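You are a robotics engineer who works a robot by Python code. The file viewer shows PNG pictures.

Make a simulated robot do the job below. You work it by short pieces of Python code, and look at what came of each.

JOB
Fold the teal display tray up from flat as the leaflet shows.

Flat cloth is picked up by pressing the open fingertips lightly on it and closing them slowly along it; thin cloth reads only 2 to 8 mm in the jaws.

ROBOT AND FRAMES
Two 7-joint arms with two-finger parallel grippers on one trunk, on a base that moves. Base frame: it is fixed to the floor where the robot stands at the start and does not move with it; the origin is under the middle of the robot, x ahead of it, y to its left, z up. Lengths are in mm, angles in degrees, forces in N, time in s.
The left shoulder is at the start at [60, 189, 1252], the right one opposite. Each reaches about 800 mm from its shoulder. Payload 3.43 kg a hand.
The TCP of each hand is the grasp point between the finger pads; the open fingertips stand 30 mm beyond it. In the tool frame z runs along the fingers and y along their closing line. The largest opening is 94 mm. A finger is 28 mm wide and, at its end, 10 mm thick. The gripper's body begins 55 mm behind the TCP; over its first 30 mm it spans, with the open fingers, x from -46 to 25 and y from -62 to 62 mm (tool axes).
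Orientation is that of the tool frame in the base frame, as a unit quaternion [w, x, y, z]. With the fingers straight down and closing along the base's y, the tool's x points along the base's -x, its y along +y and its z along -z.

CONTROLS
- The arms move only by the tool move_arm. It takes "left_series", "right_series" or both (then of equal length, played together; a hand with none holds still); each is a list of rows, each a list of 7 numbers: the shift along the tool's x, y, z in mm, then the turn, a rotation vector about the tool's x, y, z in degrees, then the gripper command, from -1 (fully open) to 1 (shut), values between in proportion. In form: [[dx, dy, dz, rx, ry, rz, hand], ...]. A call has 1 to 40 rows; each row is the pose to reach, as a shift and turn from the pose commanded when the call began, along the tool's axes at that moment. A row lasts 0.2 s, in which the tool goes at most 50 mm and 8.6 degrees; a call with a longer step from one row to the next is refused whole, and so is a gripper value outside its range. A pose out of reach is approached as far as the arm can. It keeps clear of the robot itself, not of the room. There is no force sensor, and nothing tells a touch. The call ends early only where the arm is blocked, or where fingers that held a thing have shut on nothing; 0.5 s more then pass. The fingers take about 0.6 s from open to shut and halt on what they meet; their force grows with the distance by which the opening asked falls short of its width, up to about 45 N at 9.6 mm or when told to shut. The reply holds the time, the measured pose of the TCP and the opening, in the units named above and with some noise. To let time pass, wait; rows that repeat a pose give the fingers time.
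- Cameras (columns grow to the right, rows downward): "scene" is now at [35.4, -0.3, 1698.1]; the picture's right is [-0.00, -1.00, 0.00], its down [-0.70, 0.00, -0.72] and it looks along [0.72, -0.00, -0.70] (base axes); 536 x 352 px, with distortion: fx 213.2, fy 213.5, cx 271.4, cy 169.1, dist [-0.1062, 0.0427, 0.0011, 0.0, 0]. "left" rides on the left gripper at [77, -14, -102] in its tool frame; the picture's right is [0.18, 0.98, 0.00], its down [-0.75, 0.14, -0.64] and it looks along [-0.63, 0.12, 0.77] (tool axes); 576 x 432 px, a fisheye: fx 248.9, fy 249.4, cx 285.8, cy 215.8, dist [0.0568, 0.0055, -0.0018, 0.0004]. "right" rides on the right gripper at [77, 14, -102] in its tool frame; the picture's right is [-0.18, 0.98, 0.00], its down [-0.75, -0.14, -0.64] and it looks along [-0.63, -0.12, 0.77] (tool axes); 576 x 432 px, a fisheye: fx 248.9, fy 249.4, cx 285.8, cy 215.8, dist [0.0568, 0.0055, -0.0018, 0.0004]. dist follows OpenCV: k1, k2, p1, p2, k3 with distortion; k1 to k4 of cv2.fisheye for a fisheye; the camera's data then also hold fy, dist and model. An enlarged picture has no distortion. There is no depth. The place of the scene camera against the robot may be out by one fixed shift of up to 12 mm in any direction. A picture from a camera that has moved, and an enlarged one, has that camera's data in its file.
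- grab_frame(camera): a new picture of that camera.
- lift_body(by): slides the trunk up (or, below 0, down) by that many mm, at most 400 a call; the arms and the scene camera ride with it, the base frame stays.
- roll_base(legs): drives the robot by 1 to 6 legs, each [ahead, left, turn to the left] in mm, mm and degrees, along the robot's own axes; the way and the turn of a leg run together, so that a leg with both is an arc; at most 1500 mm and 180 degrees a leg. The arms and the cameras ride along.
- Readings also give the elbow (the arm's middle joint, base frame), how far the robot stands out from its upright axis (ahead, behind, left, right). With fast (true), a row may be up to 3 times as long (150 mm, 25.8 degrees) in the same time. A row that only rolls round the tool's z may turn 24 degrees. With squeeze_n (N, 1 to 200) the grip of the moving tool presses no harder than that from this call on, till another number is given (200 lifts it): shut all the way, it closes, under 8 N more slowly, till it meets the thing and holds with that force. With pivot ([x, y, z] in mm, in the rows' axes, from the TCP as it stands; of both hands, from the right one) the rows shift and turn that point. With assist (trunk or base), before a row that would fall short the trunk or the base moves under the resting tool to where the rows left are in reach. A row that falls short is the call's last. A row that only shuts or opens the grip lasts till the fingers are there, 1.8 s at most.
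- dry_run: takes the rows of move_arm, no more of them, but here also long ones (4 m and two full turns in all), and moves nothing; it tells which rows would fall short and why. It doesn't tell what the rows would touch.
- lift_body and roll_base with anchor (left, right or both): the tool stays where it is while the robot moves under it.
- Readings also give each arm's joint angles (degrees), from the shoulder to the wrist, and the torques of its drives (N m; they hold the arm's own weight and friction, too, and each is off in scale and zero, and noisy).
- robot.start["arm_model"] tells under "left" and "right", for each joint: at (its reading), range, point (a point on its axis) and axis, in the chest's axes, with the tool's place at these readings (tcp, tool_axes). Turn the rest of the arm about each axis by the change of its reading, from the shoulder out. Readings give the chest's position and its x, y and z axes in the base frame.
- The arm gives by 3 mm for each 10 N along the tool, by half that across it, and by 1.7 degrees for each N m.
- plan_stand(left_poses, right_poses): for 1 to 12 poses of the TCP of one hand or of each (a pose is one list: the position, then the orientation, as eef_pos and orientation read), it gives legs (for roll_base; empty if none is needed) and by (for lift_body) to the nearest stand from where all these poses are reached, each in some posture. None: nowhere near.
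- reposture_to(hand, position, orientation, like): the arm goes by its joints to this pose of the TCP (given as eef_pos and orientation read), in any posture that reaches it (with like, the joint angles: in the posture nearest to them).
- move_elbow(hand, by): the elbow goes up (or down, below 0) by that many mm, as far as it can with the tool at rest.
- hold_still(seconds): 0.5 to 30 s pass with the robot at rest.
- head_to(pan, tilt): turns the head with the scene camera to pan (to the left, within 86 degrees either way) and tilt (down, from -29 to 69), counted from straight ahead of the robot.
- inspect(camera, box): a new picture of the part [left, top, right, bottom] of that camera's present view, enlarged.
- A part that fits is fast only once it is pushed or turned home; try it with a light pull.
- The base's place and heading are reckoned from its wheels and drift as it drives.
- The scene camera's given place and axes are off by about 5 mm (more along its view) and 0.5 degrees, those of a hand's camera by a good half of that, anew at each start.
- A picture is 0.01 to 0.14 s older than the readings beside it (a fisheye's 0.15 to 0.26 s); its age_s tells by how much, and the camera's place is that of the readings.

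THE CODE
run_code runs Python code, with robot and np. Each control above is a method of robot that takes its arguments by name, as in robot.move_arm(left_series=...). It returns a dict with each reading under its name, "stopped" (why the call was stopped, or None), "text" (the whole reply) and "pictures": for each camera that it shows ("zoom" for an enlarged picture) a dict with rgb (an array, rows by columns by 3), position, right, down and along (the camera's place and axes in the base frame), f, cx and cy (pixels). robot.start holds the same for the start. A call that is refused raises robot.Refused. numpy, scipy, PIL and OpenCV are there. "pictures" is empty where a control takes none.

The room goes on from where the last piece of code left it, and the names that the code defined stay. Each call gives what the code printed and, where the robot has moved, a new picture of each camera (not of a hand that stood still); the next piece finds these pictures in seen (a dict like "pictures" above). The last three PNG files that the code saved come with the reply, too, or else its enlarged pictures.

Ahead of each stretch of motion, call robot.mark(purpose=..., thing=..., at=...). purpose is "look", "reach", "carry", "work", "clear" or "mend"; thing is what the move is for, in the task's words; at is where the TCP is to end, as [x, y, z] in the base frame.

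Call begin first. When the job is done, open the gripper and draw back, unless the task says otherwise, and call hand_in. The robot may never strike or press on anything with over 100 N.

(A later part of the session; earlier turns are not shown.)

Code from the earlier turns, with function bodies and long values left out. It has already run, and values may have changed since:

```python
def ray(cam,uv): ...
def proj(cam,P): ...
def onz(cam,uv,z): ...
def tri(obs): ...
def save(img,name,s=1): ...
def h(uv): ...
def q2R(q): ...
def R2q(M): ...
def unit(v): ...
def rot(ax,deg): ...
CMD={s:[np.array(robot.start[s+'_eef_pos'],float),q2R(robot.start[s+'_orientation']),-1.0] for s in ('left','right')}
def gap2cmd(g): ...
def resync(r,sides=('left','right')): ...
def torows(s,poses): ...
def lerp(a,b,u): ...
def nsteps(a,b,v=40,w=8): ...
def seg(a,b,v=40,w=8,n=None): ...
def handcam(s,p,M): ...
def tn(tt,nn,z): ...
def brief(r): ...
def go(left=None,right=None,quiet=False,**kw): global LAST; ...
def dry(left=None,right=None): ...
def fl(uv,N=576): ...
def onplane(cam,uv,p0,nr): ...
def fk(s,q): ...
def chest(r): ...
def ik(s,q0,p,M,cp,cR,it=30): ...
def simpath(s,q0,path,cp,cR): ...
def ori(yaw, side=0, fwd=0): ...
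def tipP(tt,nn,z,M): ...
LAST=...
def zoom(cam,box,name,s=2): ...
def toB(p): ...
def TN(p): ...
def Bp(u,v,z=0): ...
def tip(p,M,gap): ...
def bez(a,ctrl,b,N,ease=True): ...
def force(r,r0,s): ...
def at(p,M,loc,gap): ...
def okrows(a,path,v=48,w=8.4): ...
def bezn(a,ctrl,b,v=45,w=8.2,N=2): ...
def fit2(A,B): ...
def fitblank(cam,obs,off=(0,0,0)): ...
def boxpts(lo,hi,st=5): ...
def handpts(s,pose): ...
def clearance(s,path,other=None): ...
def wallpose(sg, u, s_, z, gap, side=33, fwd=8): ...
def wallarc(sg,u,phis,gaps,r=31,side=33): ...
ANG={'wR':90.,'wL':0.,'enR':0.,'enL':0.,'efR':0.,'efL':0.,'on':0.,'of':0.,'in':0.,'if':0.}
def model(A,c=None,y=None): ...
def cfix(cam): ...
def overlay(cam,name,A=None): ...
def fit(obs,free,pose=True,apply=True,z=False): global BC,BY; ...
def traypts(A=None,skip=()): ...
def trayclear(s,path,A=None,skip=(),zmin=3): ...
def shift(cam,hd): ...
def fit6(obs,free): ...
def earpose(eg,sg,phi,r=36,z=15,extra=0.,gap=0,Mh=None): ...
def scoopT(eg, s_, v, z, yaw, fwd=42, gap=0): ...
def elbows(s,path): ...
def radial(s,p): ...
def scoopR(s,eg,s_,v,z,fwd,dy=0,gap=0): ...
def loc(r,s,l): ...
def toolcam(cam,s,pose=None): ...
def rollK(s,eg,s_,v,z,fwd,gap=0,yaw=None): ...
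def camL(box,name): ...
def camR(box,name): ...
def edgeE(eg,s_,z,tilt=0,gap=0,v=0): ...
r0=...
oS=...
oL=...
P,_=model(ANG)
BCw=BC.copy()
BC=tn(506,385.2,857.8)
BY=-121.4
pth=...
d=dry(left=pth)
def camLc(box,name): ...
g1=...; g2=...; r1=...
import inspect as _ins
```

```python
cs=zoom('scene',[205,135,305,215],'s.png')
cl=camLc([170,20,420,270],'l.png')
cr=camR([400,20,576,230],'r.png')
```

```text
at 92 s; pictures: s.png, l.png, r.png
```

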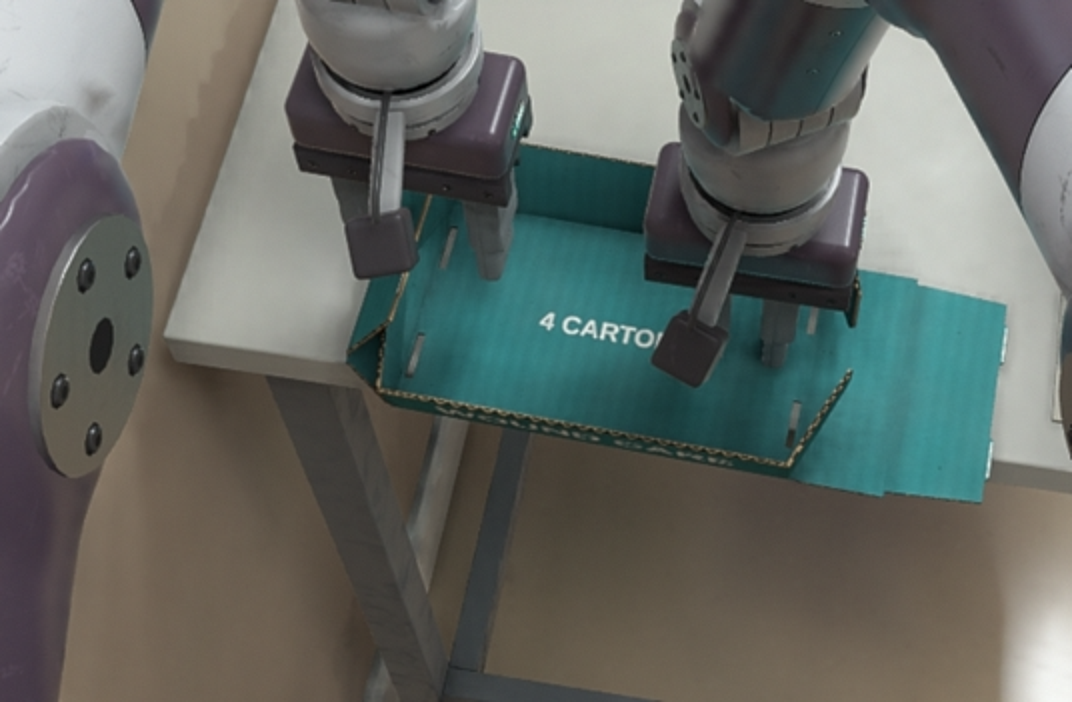

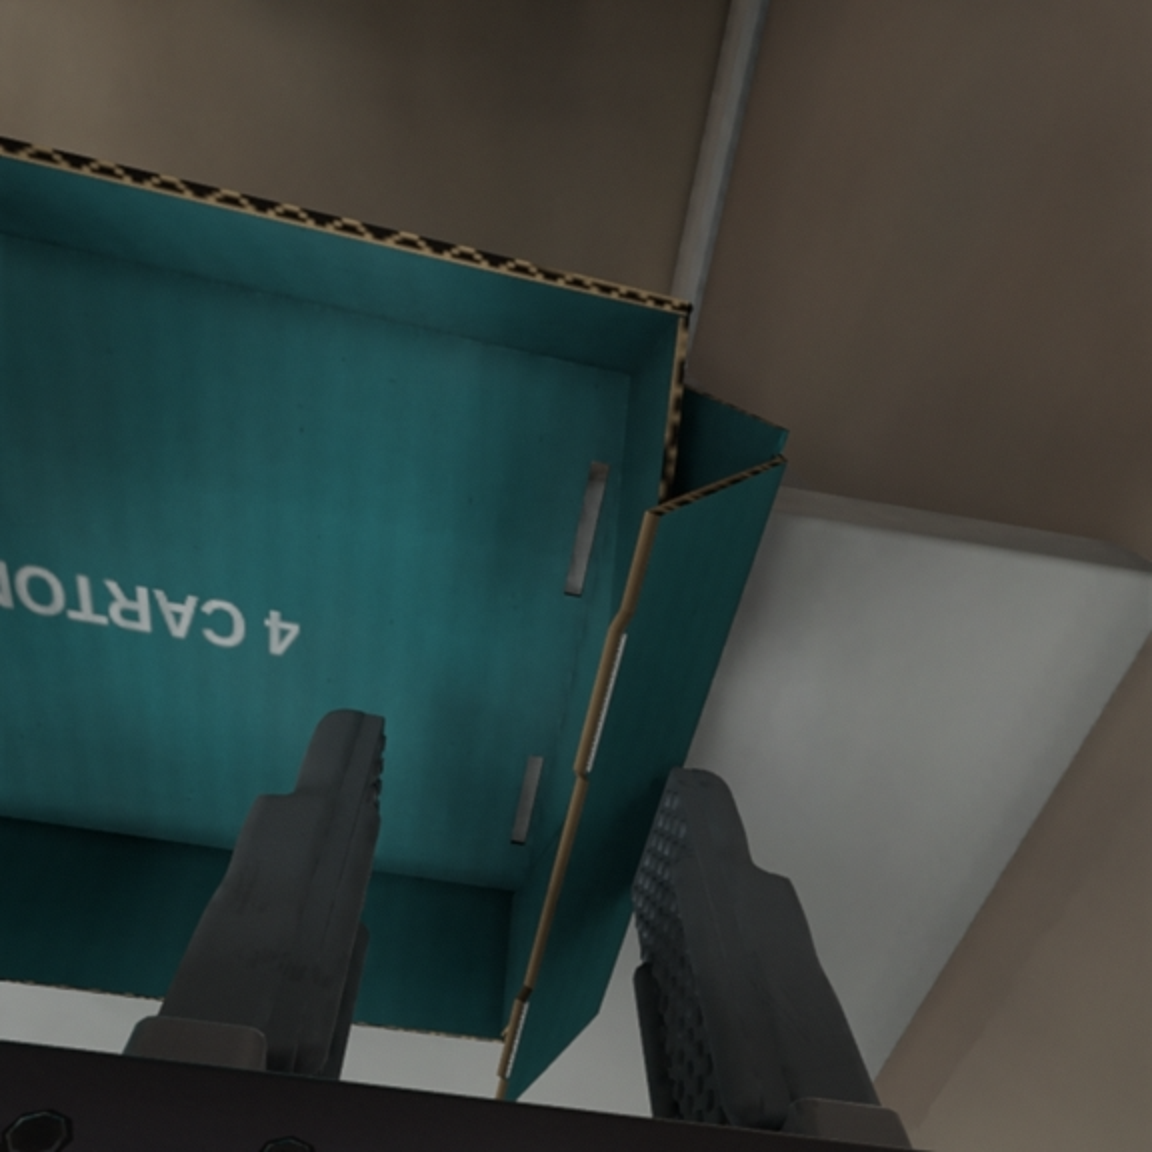

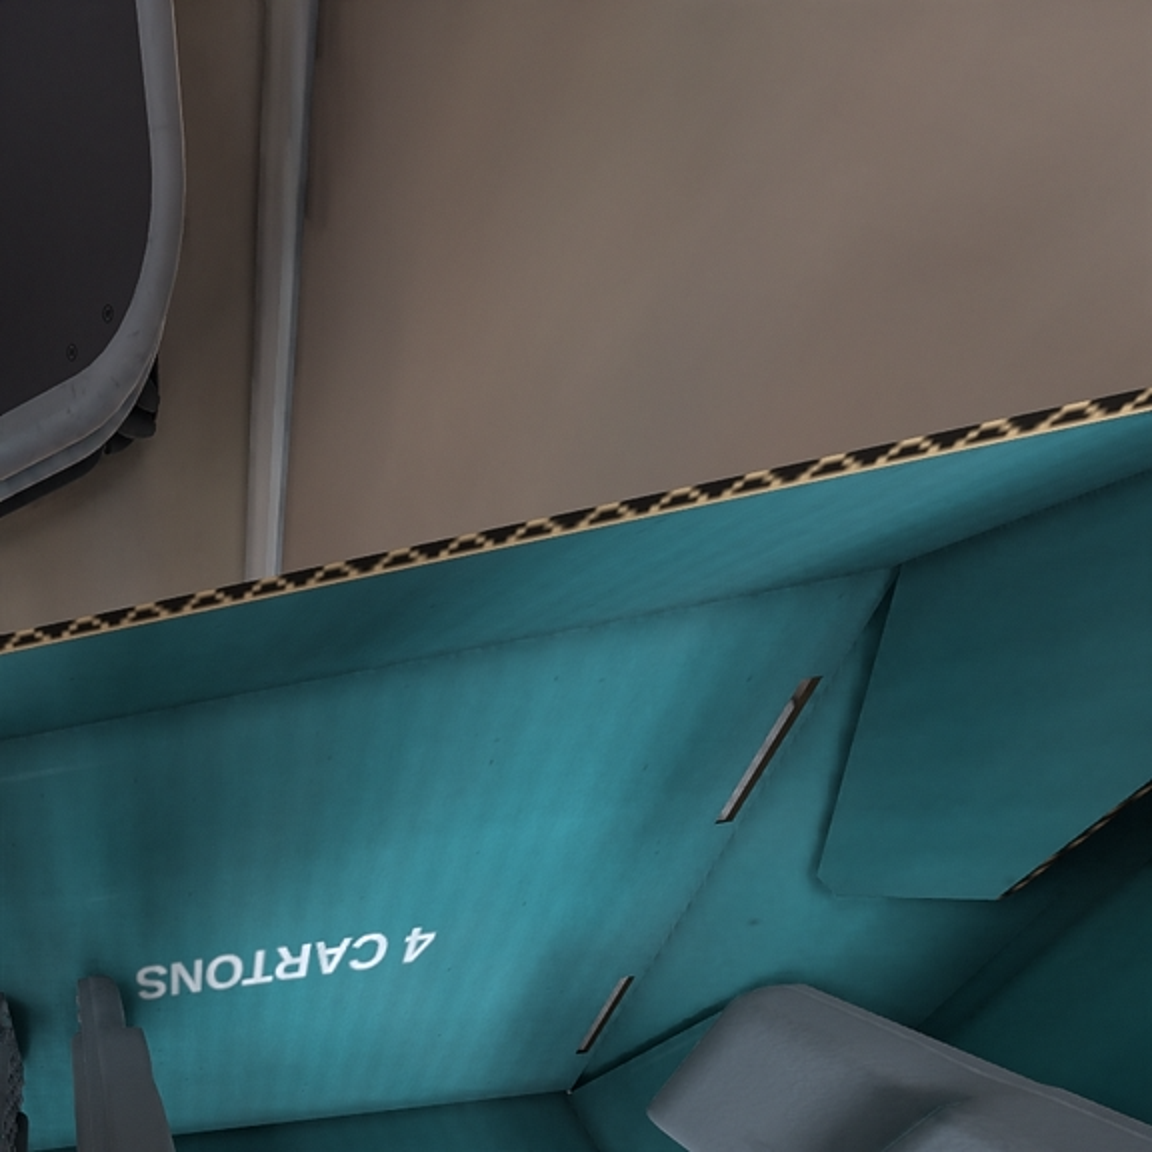

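```python
A=dict(ANG); 
m=model(A)
print(type(m))
P=m[0] if isinstance(m,tuple) else m
for k in P:
    if k[0]=='f' and ('e' in k[2:] or 'w' in k[2:] or 'o' in k[2:]): print(k, np.round(toB(P[k]),1))
A.update(wR=90,wL=90,efR=90,efL=90,of=90)
P=model(A); P=P[0] if isinstance(P,tuple) else P
print()
for k in P:
    if k[0]=='f' and k[1]=='R': print(k, np.round(toB(P[k]),1))
print(LAST['right_joint angles'], LAST['left_joint angles'])
print([ (j['range']) for j in robot.start['arm_model']['right']['joints']] if 'joints' in robot.start['arm_model']['right'] else robot.start['arm_model']['right'].keys())
BCl=BC.copy()
BC=BCw.copy()
cr=camR([60,20,360,270],'r.png')
overlay(cr,'ro.png')
```

```text
<class 'tuple'>
fRw [ 98.8 -73.9  40.2]
fRe0 [ 98.8 -73.3  37.9]
fRe1 [110.3 -44.7  45.3]
fRe2 [119.2 -18.8  38.6]
fRe3 [119.2 -13.   18.6]
fRe4 [117.8 -15.3  13.8]
fRo0 [100.4 -61.7  -0.8]
fRo1 [145.2 -61.7  -0.8]
fLw [98.8 79.2 38.3]
fLe0 [98.8 78.2 36.1]
fLe1 [108.5  50.2  47.4]
fLe2 [116.1  23.3  44.4]
fLe3 [116.1  14.9  25.3]
fLe4 [114.9  16.6  20.1]
fLo0 [100.4  61.7  -0.8]
fLo1 [145.2  61.7  -0.8]

fR [ 98.8 -62.5   0. ]
fRw [ 98.8 -62.   41.9]
fRe0 [ 98.8 -62.   39.5]
fRe1 [ 98.8 -30.3  38.6]
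fRe2 [98.8 -5.7 25. ]
fRe3 [98.8 -5.7  4.1]
fRe4 [98.8 -9.5  0.1]
fRs1 [ 98.2 -45.4   0. ]
fRs2 [ 98.2 -19.5   0. ]
fRs3 [ 94.4 -19.5   0. ]
fRs4 [ 94.4 -45.4   0. ]
fRo0 [100.4 -61.7  -0.8]
fRo1 [100.4 -61.7  44. ]
fRi0 [100.4 -59.2  44. ]
fRi1 [100.4 -59.2  48.1]
fRi2 [100.4 -55.8  91.1]
fRt0 [100.4 -44.5  91.1]
fRt1 [100.4 -43.   93.4]
fRt2 [100.4 -22.   93.4]
fRt3 [100.4 -20.5  91.1]
[-23.4, 62.9, 10.3, 87.6, 0.3, 18.7, 30.9] [-7.9, 51.5, 13.7, 93.8, -0.8, 21.2, -0.6]
dict_keys(['at', 'range', 'point', 'axis', 'slides', 'tcp', 'tool_axes'])
at 92 s; pictures: r.png, ro.png
```

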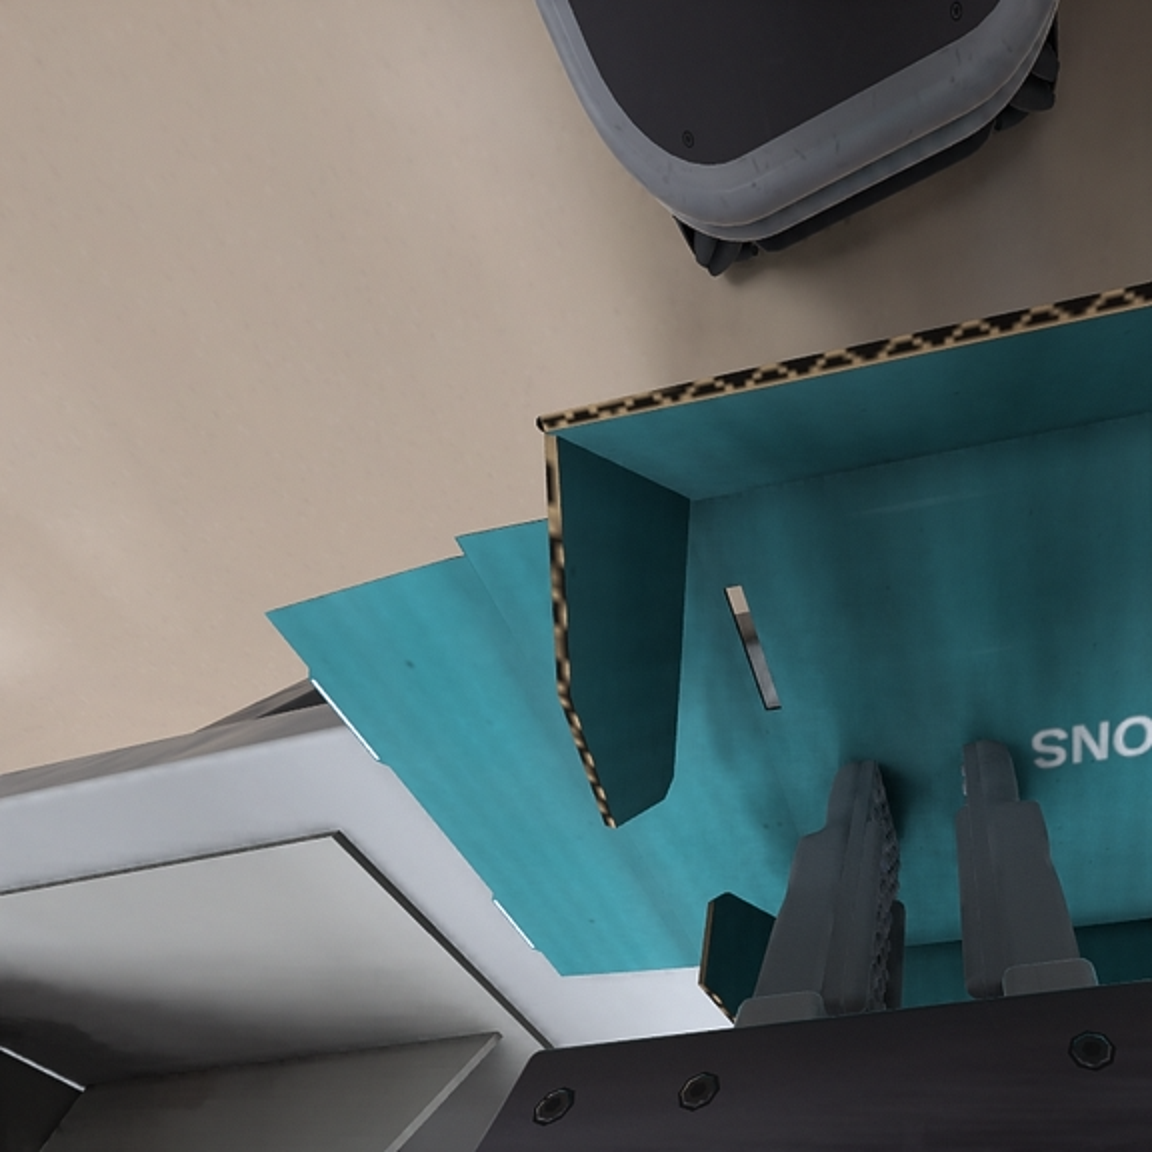

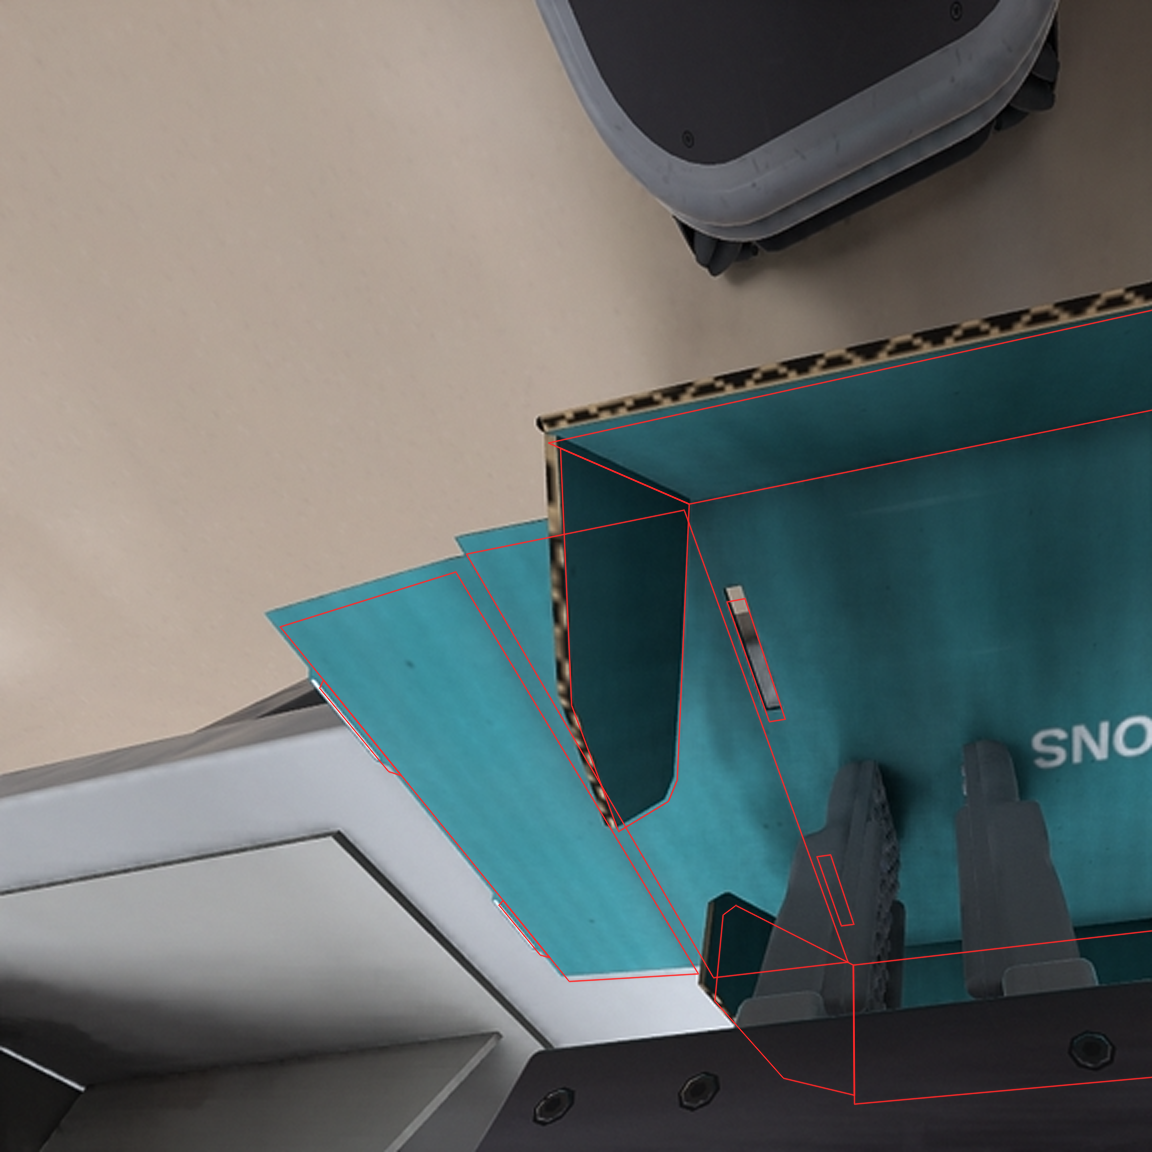

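```python
obs=[(cr,{'fRs1':(724,588),'fRs2':(764,710),'fRs3':(780,708),'fRs4':(742,585),'fRo1':(456,538),'fRi2':(266,612),'fLi2':(561,975),'fRw':(545,431),'fRe1':(568,692),'fRe2':(617,827),'fRe3':(665,798),'fRe4':(674,777),'fLe3':(716,901),'fLe4':(728,892)})]
print(fit(obs,['wR','wL','efR','efL'],pose=True,apply=True))
print(ANG,TN(BC),BY)
print(robot.start['arm_model']['right']['range'])
print(toB(LAST['right_eef_pos']), toB(CMD['right'][0]))
print(np.round(ori(-30),2), np.round(ori(58.6),2))
print(LAST['text'])
```

```text
centre [503.9 384.  862. ] yaw -121.97 {'wR': np.float64(73.9), 'wL': np.float64(68.4), 'efR': np.float64(69.8), 'efL': np.float64(71.7)} res [0.7 0.8 0.7 0.7 0.4 0.3 0.2 0.8 0.2 0.7 1.  1.1 0.2 0.2]
None
{'wR': np.float64(73.91632713752622), 'wL': np.float64(68.42859602609332), 'enR': 85, 'enL': 85, 'efR': np.float64(69.7649924069063), 'efL': np.float64(71.68169143484445), 'on': 68.5, 'of': 0.0, 'in': 55, 'if': 0.0} [503.9 384.  862. ] -121.9702230581322
[[-129.0, 129.0], [-18.0, 155.0], [-26.0, 95.0], [2.0, 147.0], [-164.0, 164.0], [-115.0, 55.0], [-172.0, 172.0]]
[64.7  9.2 30.4] [66.9  5.9 22.3]
[[-0.9  0.5  0. ]
 [ 0.5  0.9  0. ]
 [ 0.   0.  -1. ]] [[-0.5 -0.8  0. ]
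 [-0.8  0.5  0. ]
 [ 0.   0.  -1. ]]
time_s: 92.0
left_eef_pos: [675.9, 154.8, 944.6]
left_orientation: [-0.002, 0.272, 0.962, 0.002]
left_finger_gap: 48.2
left_joint angles: [-7.9, 51.5, 13.7, 93.8, -0.8, 21.2, -0.6]
left_joint torques: [-0.9, -14.62, -8.16, -2.5, 0.09, -0.06, 0.01]
left_elbow: [560.3, 219.1, 1392.9]
right_eef_pos: [602.0, 20.9, 892.4]
right_orientation: [0.002, 0.259, 0.966, 0.002]
right_finger_gap: 19.4
right_joint angles: [-23.4, 62.9, 10.3, 87.6, 0.3, 18.7, 30.9]
right_joint torques: [0.44, -14.3, -5.97, -1.72, -0.14, 0.13, 0.0]
right_elbow: [475.6, 19.1, 1341.0]
left joints allow a turn about the tool's z of: [170.0, -170.0]
trunk travel left (down, up): [-830.0, 160.0]
robot x, y, heading: [188.5, 209.4, -22.3]
stands out: [518.0, 240.0, 266.0, 274.0]
chest position: [192.8, 209.9, 1256.8]
chest axes: [[0.9252, -0.3794, -0.0018], [0.3794, 0.9252, -0.0006], [0.0019, -0.0001, 1.0]]
head pan, tilt: [2.1, 59.9]
at 92 s; pictures: none, as the robot has not moved
```

```python
FR={'left':[BCl.copy(),-121.4],'right':[BC.copy(),BY]}
def use(s):
    global BC,BY
    BC=FR[s][0].copy(); BY=FR[s][1]
use('right')
def RH(u,v,ztip,yaw,gap): return [Bp(u,v,ztip+30),ori(yaw),gap2cmd(gap)]
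keys=[(67,6,8,-27,20),(68,6,30,-19,20),(72,5.5,50,-11,22),(78,5,60,-3,34),(84,4.5,65,5,48),(90,4,67,13,62),(95,3.5,67,21,76),(100,3,66,29,88),(103,2.5,63,37,94),(106,2,60,45,94),(107.5,2,56,53,94),(108,2,53,58,94)]
pr=[RH(*k) for k in keys]
use('left')
kl=[(-35,62),(-34,70),(-32,78),(-28,85),(-22,89),(-15,91),(-9,91),(-5,90),(-4,88),(-4,86.5),(-4,86),(-4,86)]
pl=[edgeE(-1,s,z,0,48) for s,z in kl]
print(okrows(CMD['right'],pr), okrows(CMD['left'],pl))
print(dry(left=pl,right=pr))
print(clearance('right',pr,CMD['left']))
```

```text
True True
every row is in reach
Traceback (most recent call last):
  File "code85", line 15, in <module>
    print(clearance('right',pr,CMD['left']))
          ~~~~~~~~~^^^^^^^^^^^^^^^^^^^^^^^^
  File "code24", line 26, in clearance
    P=handpts(s,x);O=handpts(o,other[min(i,len(other)-1)] if other else CMD[o])
                     ~~~~~~~^^^^^^^^^^^^^^^^^^^^^^^^^^^^^^^^^^^^^^^^^^^^^^^^^^^
  File "code24", line 19, in handpts
    return np.vstack(L)@M.T+p
           ~~~~~~~~~~~~^~~~
ValueError: matmul: Input operand 1 does not have enough dimensions (has 0, gufunc core with signature (n?,k),(k,m?)->(n?,m?) requires 1)
at 92 s; pictures: scene
```

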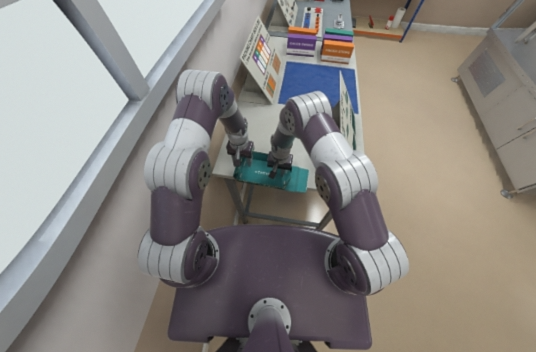

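```python
print(clearance('right',pr,pl))
print(np.round([TN(handpts('right',x)[np.argmin(handpts('right',x)@np.array([.5,.866,0]))]) for x in pr[-3:]],0))
```

```text
right min clear hand/leaf/table/wall [ 53.6  67.7  10.5 251.3] [ 1 10  0  1] q_end [-18.7  51.5  11.7  98.7   0.1  18.  -61.7] ikerr 0.1
[[ 55.  148.   10.5 252.9]
 [ 53.6 155.1  32.5 251.3]
 [ 58.2 151.   52.5 253.7]
 [ 67.9 145.   62.5 259.3]
 [ 80.8 138.1  67.5 265.9]
 [ 95.7 125.1  69.5 273.7]
 [109.7 108.   69.5 281.5]
 [119.8  92.3  68.5 288.3]
 [123.5  80.7  65.5 290.8]
 [127.2  71.4  62.5 294.4]
 [130.4  67.7  58.5 297.4]
 [132.4  68.   55.5 299.3]]
[[ 475.  176. 1084.]
 [ 489.  171. 1080.]
 [ 498.  170. 1077.]]
at 92 s; pictures: none, as the robot has not moved
```

```python
robot.mark(purpose="reach",thing="the tray's right ears (to hold the long walls upright) and the left inner wall's edge",at=[float(x) for x in pr[-1][0]])
r=go(left=pl,right=pr)
r0=r
use('right')
cr=camR([150,40,430,300],'r.png'); overlay(cr,'ro.png')
use('left')
cl=camLc([170,20,420,270],'l.png'); overlay(cl,'lo.png')
cs=zoom('scene',[205,135,305,215],'s.png')
```

```text
t=95.5 stopped=None
 left: [692.2 183.2 976.5] err=[-1.3 -0.2  2.7] rerr=[ 0.3  0.2 -0.2] gap=48.2 q=[-3.4, 47.1, 12.9, 95.9, -0.6, 24.3, -5.2] tq=[-0.59, -14.79, -8.56, -2.77, 0.04, -0.01, 0.02]
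 right: [574.7 -13.8 950.8] err=[ 1.8 -1.8  5.8] rerr=[ 0.1 -0.2  0.1] gap=93.6 q=[-18.7, 49.6, 13.3, 98.2, 0.3, 18.6, -61.9] tq=[0.25, -15.4, -7.41, -2.62, 0.01, -0.04, -0.09]
at 96 s; pictures: scene, right, left, l.png, lo.png, s.png
```

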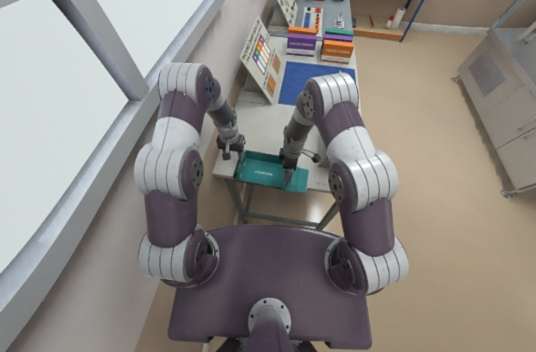

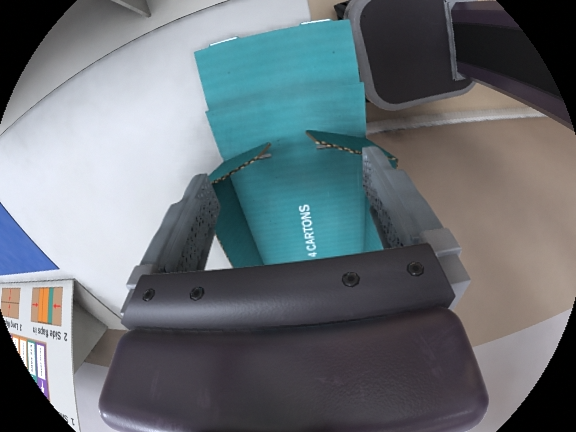

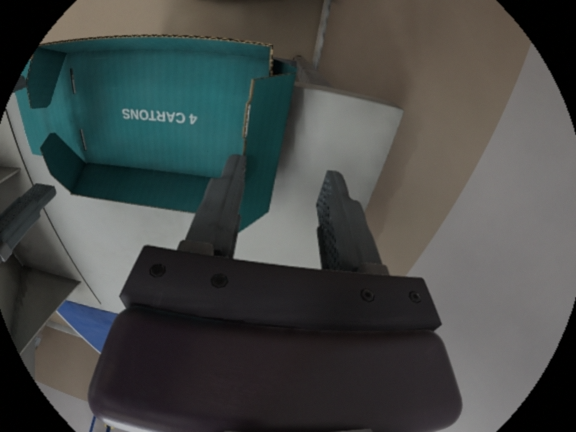

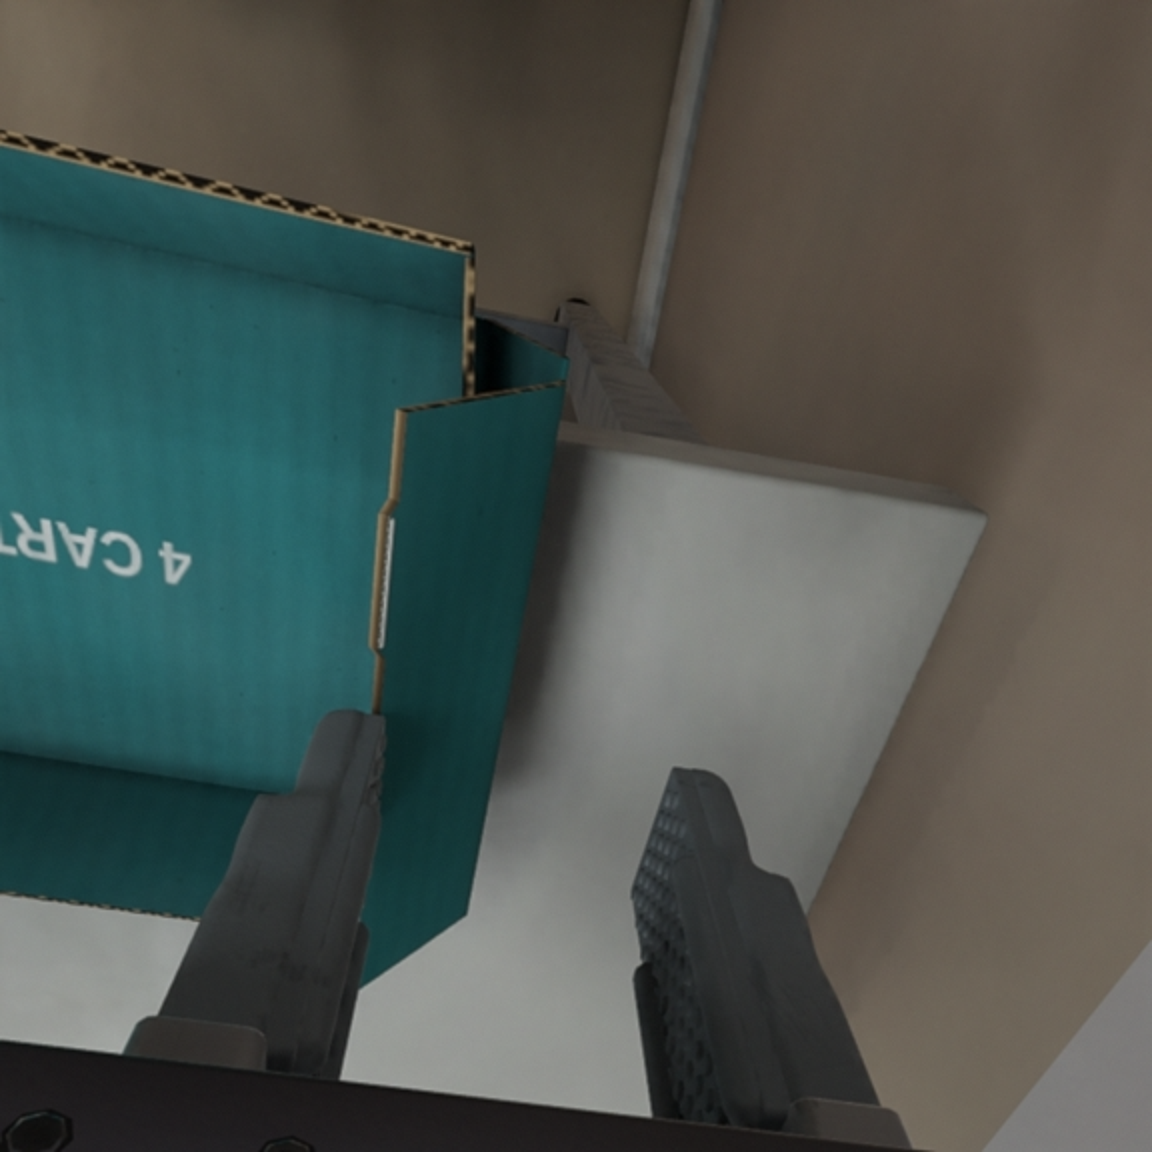

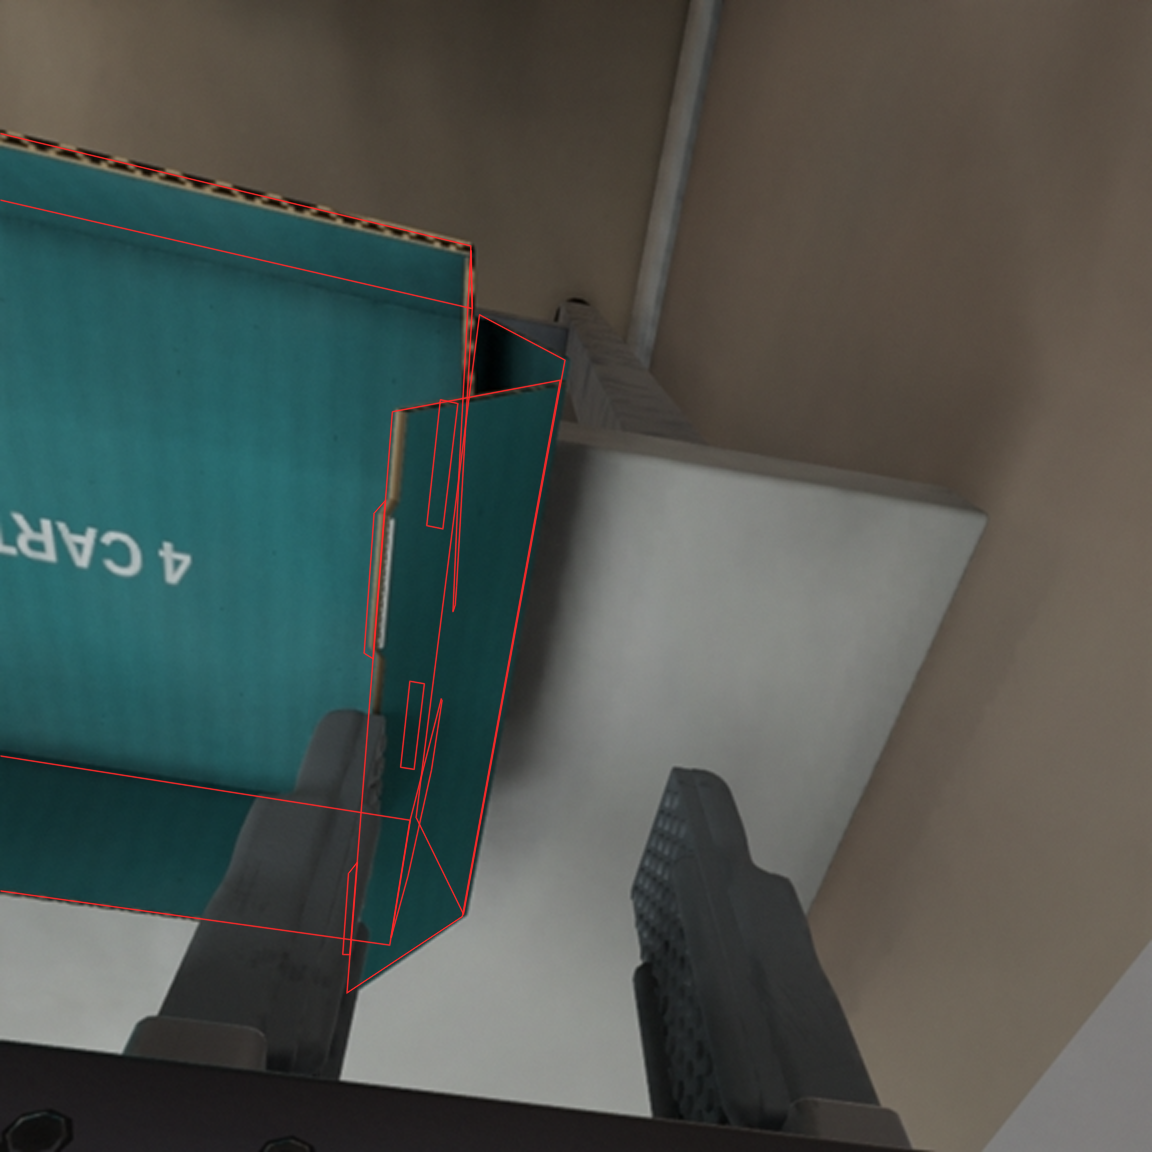

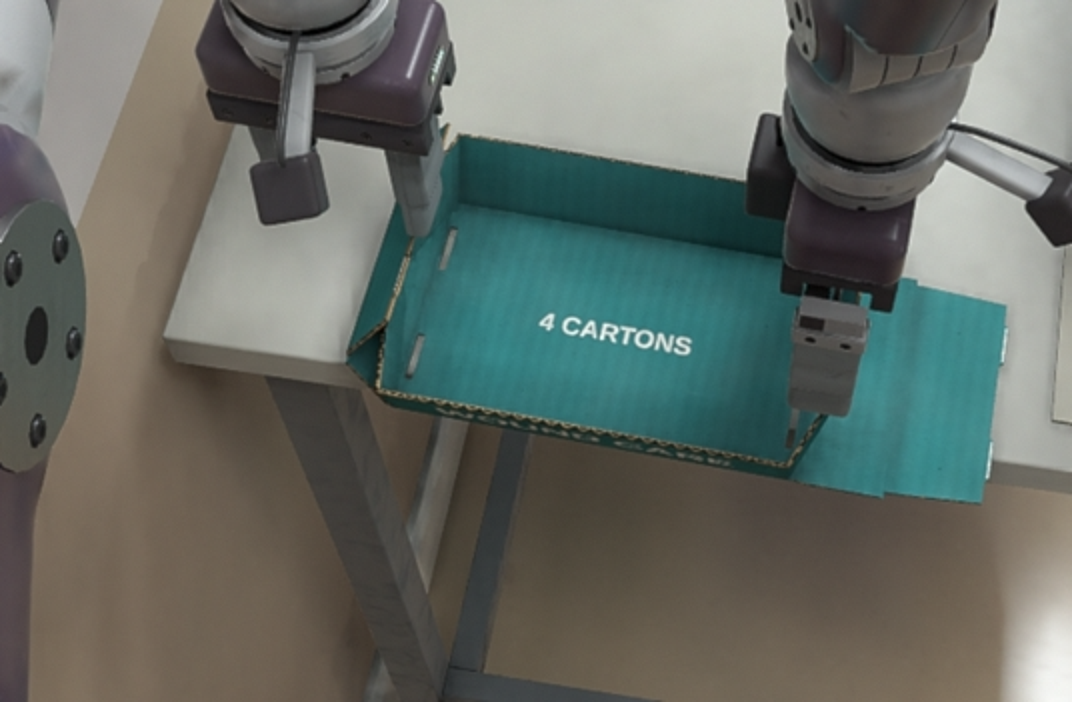

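```python
use('right')
cr=camR([170,10,430,240],'r.png'); overlay(cr,'ro.png')
ps=[robot.grab_frame(camera='right') for i in range(4)]
print([p.get('right_eef_pos') for p in ps],[p.get('left_eef_pos') for p in ps])
print(toB(r['right_eef_pos']))
```

```text
[None, None, None, None] [None, None, None, None]
[108.6   4.4  88.8]
at 96 s; pictures: r.png, ro.png
```

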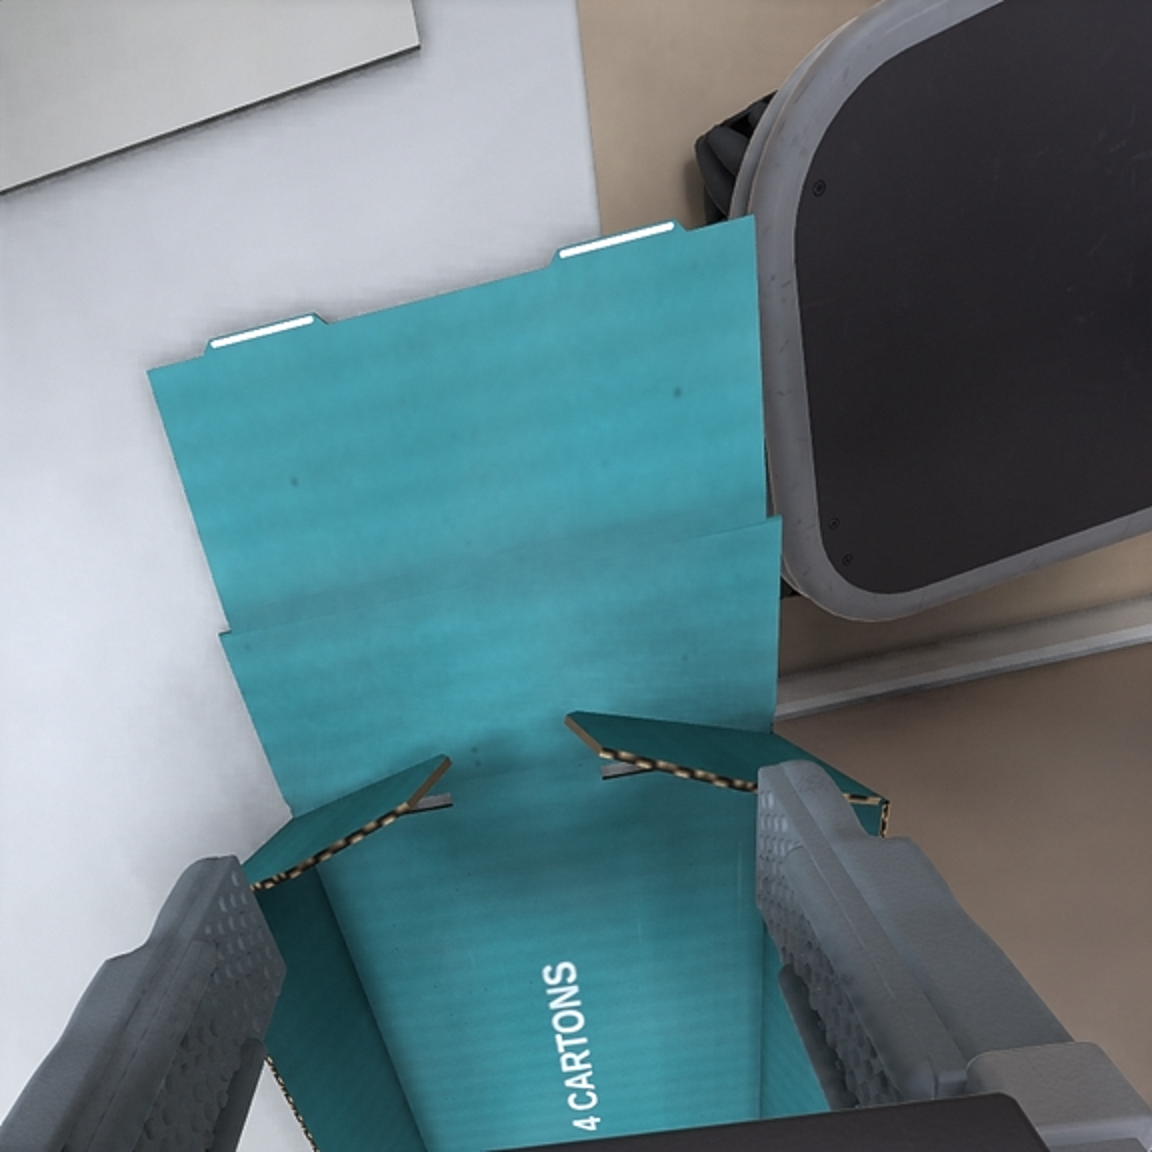

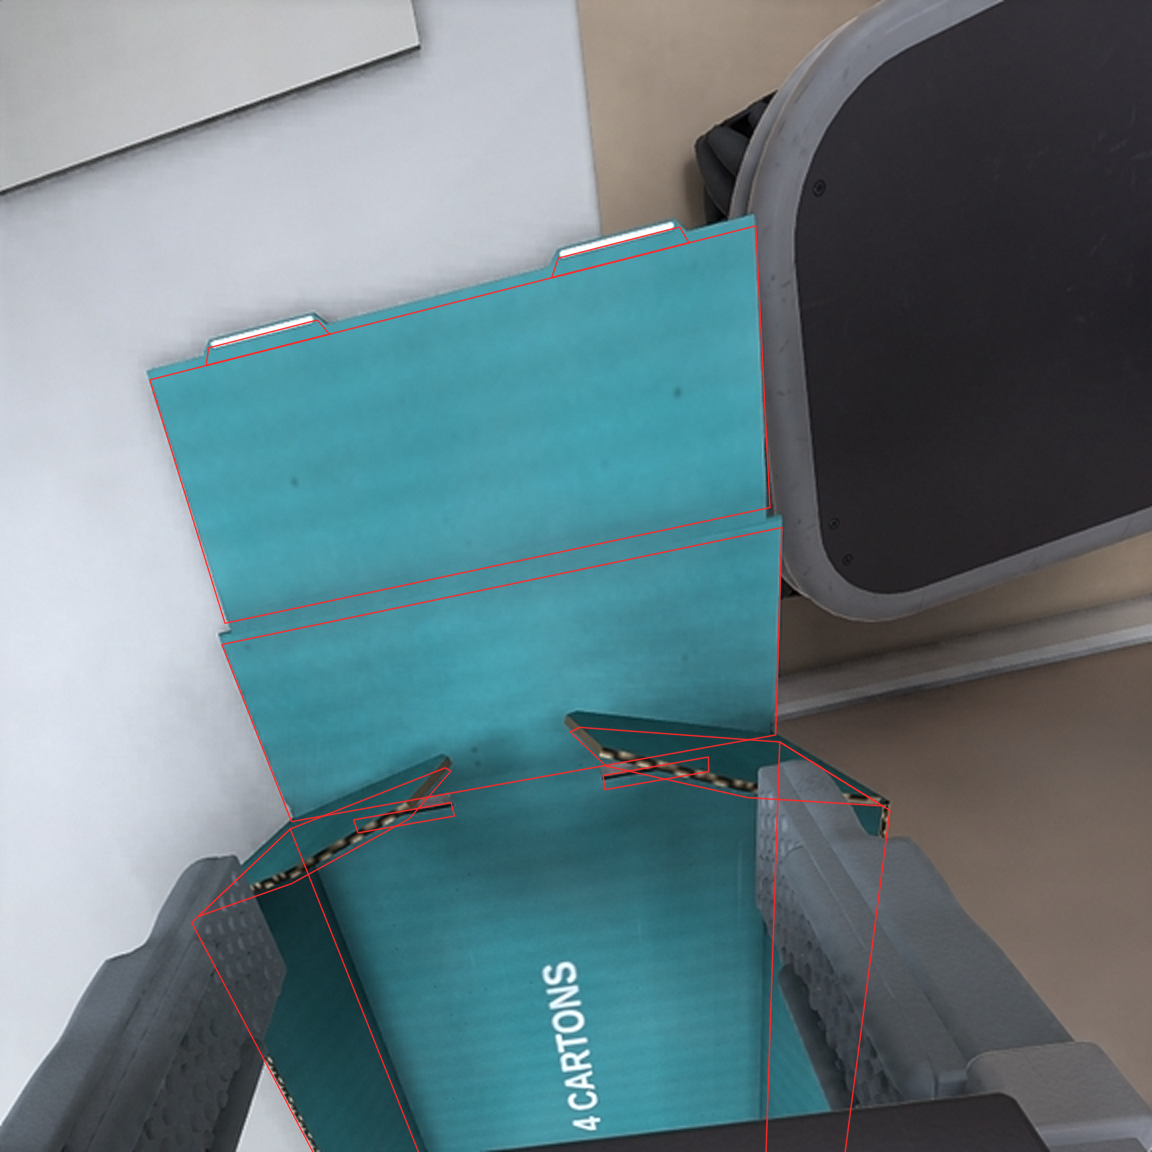

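```python
CMD['right'][0]=np.array(r['right_eef_pos'],float)
use('right')
keys=[(109,3,52,58,94),(109.5,2,47,58,91),(110,1,44.5,58,82),(110,0.3,42,58,73),(110,0,40,58,67),(110,0,38,58,63),(110,0,35.5,58,63)]
pr=[RH(*k) for k in keys]
use('left')
kl=[(-3.3,86),(-2.4,85.5),(-1.7,84.5),(-1.5,83),(-1.5,81.5),(-1.8,80),(-3,78.5)]
pl=[edgeE(-1,s,z,0,48) for s,z in kl]
robot.mark(purpose="work",thing="press the right ears down to hold the long walls upright; fingertip onto the left inner wall's edge",at=[float(x) for x in pr[-1][0]])
r=go(left=pl,right=pr)
print(force(r,r0,'left'),force(r,r0,'right'))
use('right')
cr=camR([170,40,430,270],'r.png')
use('left')
cl=camLc([170,20,420,270],'l.png')
cs=zoom('scene',[205,135,305,215],'s.png')
```

```text
t=98.1 stopped=None
 left: [691.  184.5 967.2] err=[-3.   0.3  0.9] rerr=[ 0.3  0.  -0.2] gap=48.2 q=[-3.1, 48.5, 13.1, 94.7, -0.5, 23.8, -5.7] tq=[-0.54, -14.73, -8.4, -2.79, 0.0, -0.12, 0.05]
 right: [570.8 -11.5 932. ] err=[0.6 1.2 4.5] rerr=[ 0.1 -0.7 -0.3] gap=61.9 q=[-18.7, 51.8, 14.5, 97.3, 0.6, 15.7, -62.0] tq=[-0.79, -10.41, -4.74, -1.76, 0.03, -0.43, 0.0]
[-0.5 -0.2  0.9] [-1.8 -0.9 13.9]
at 98 s; pictures: scene, right, left, r.png, l.png, s.png
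```

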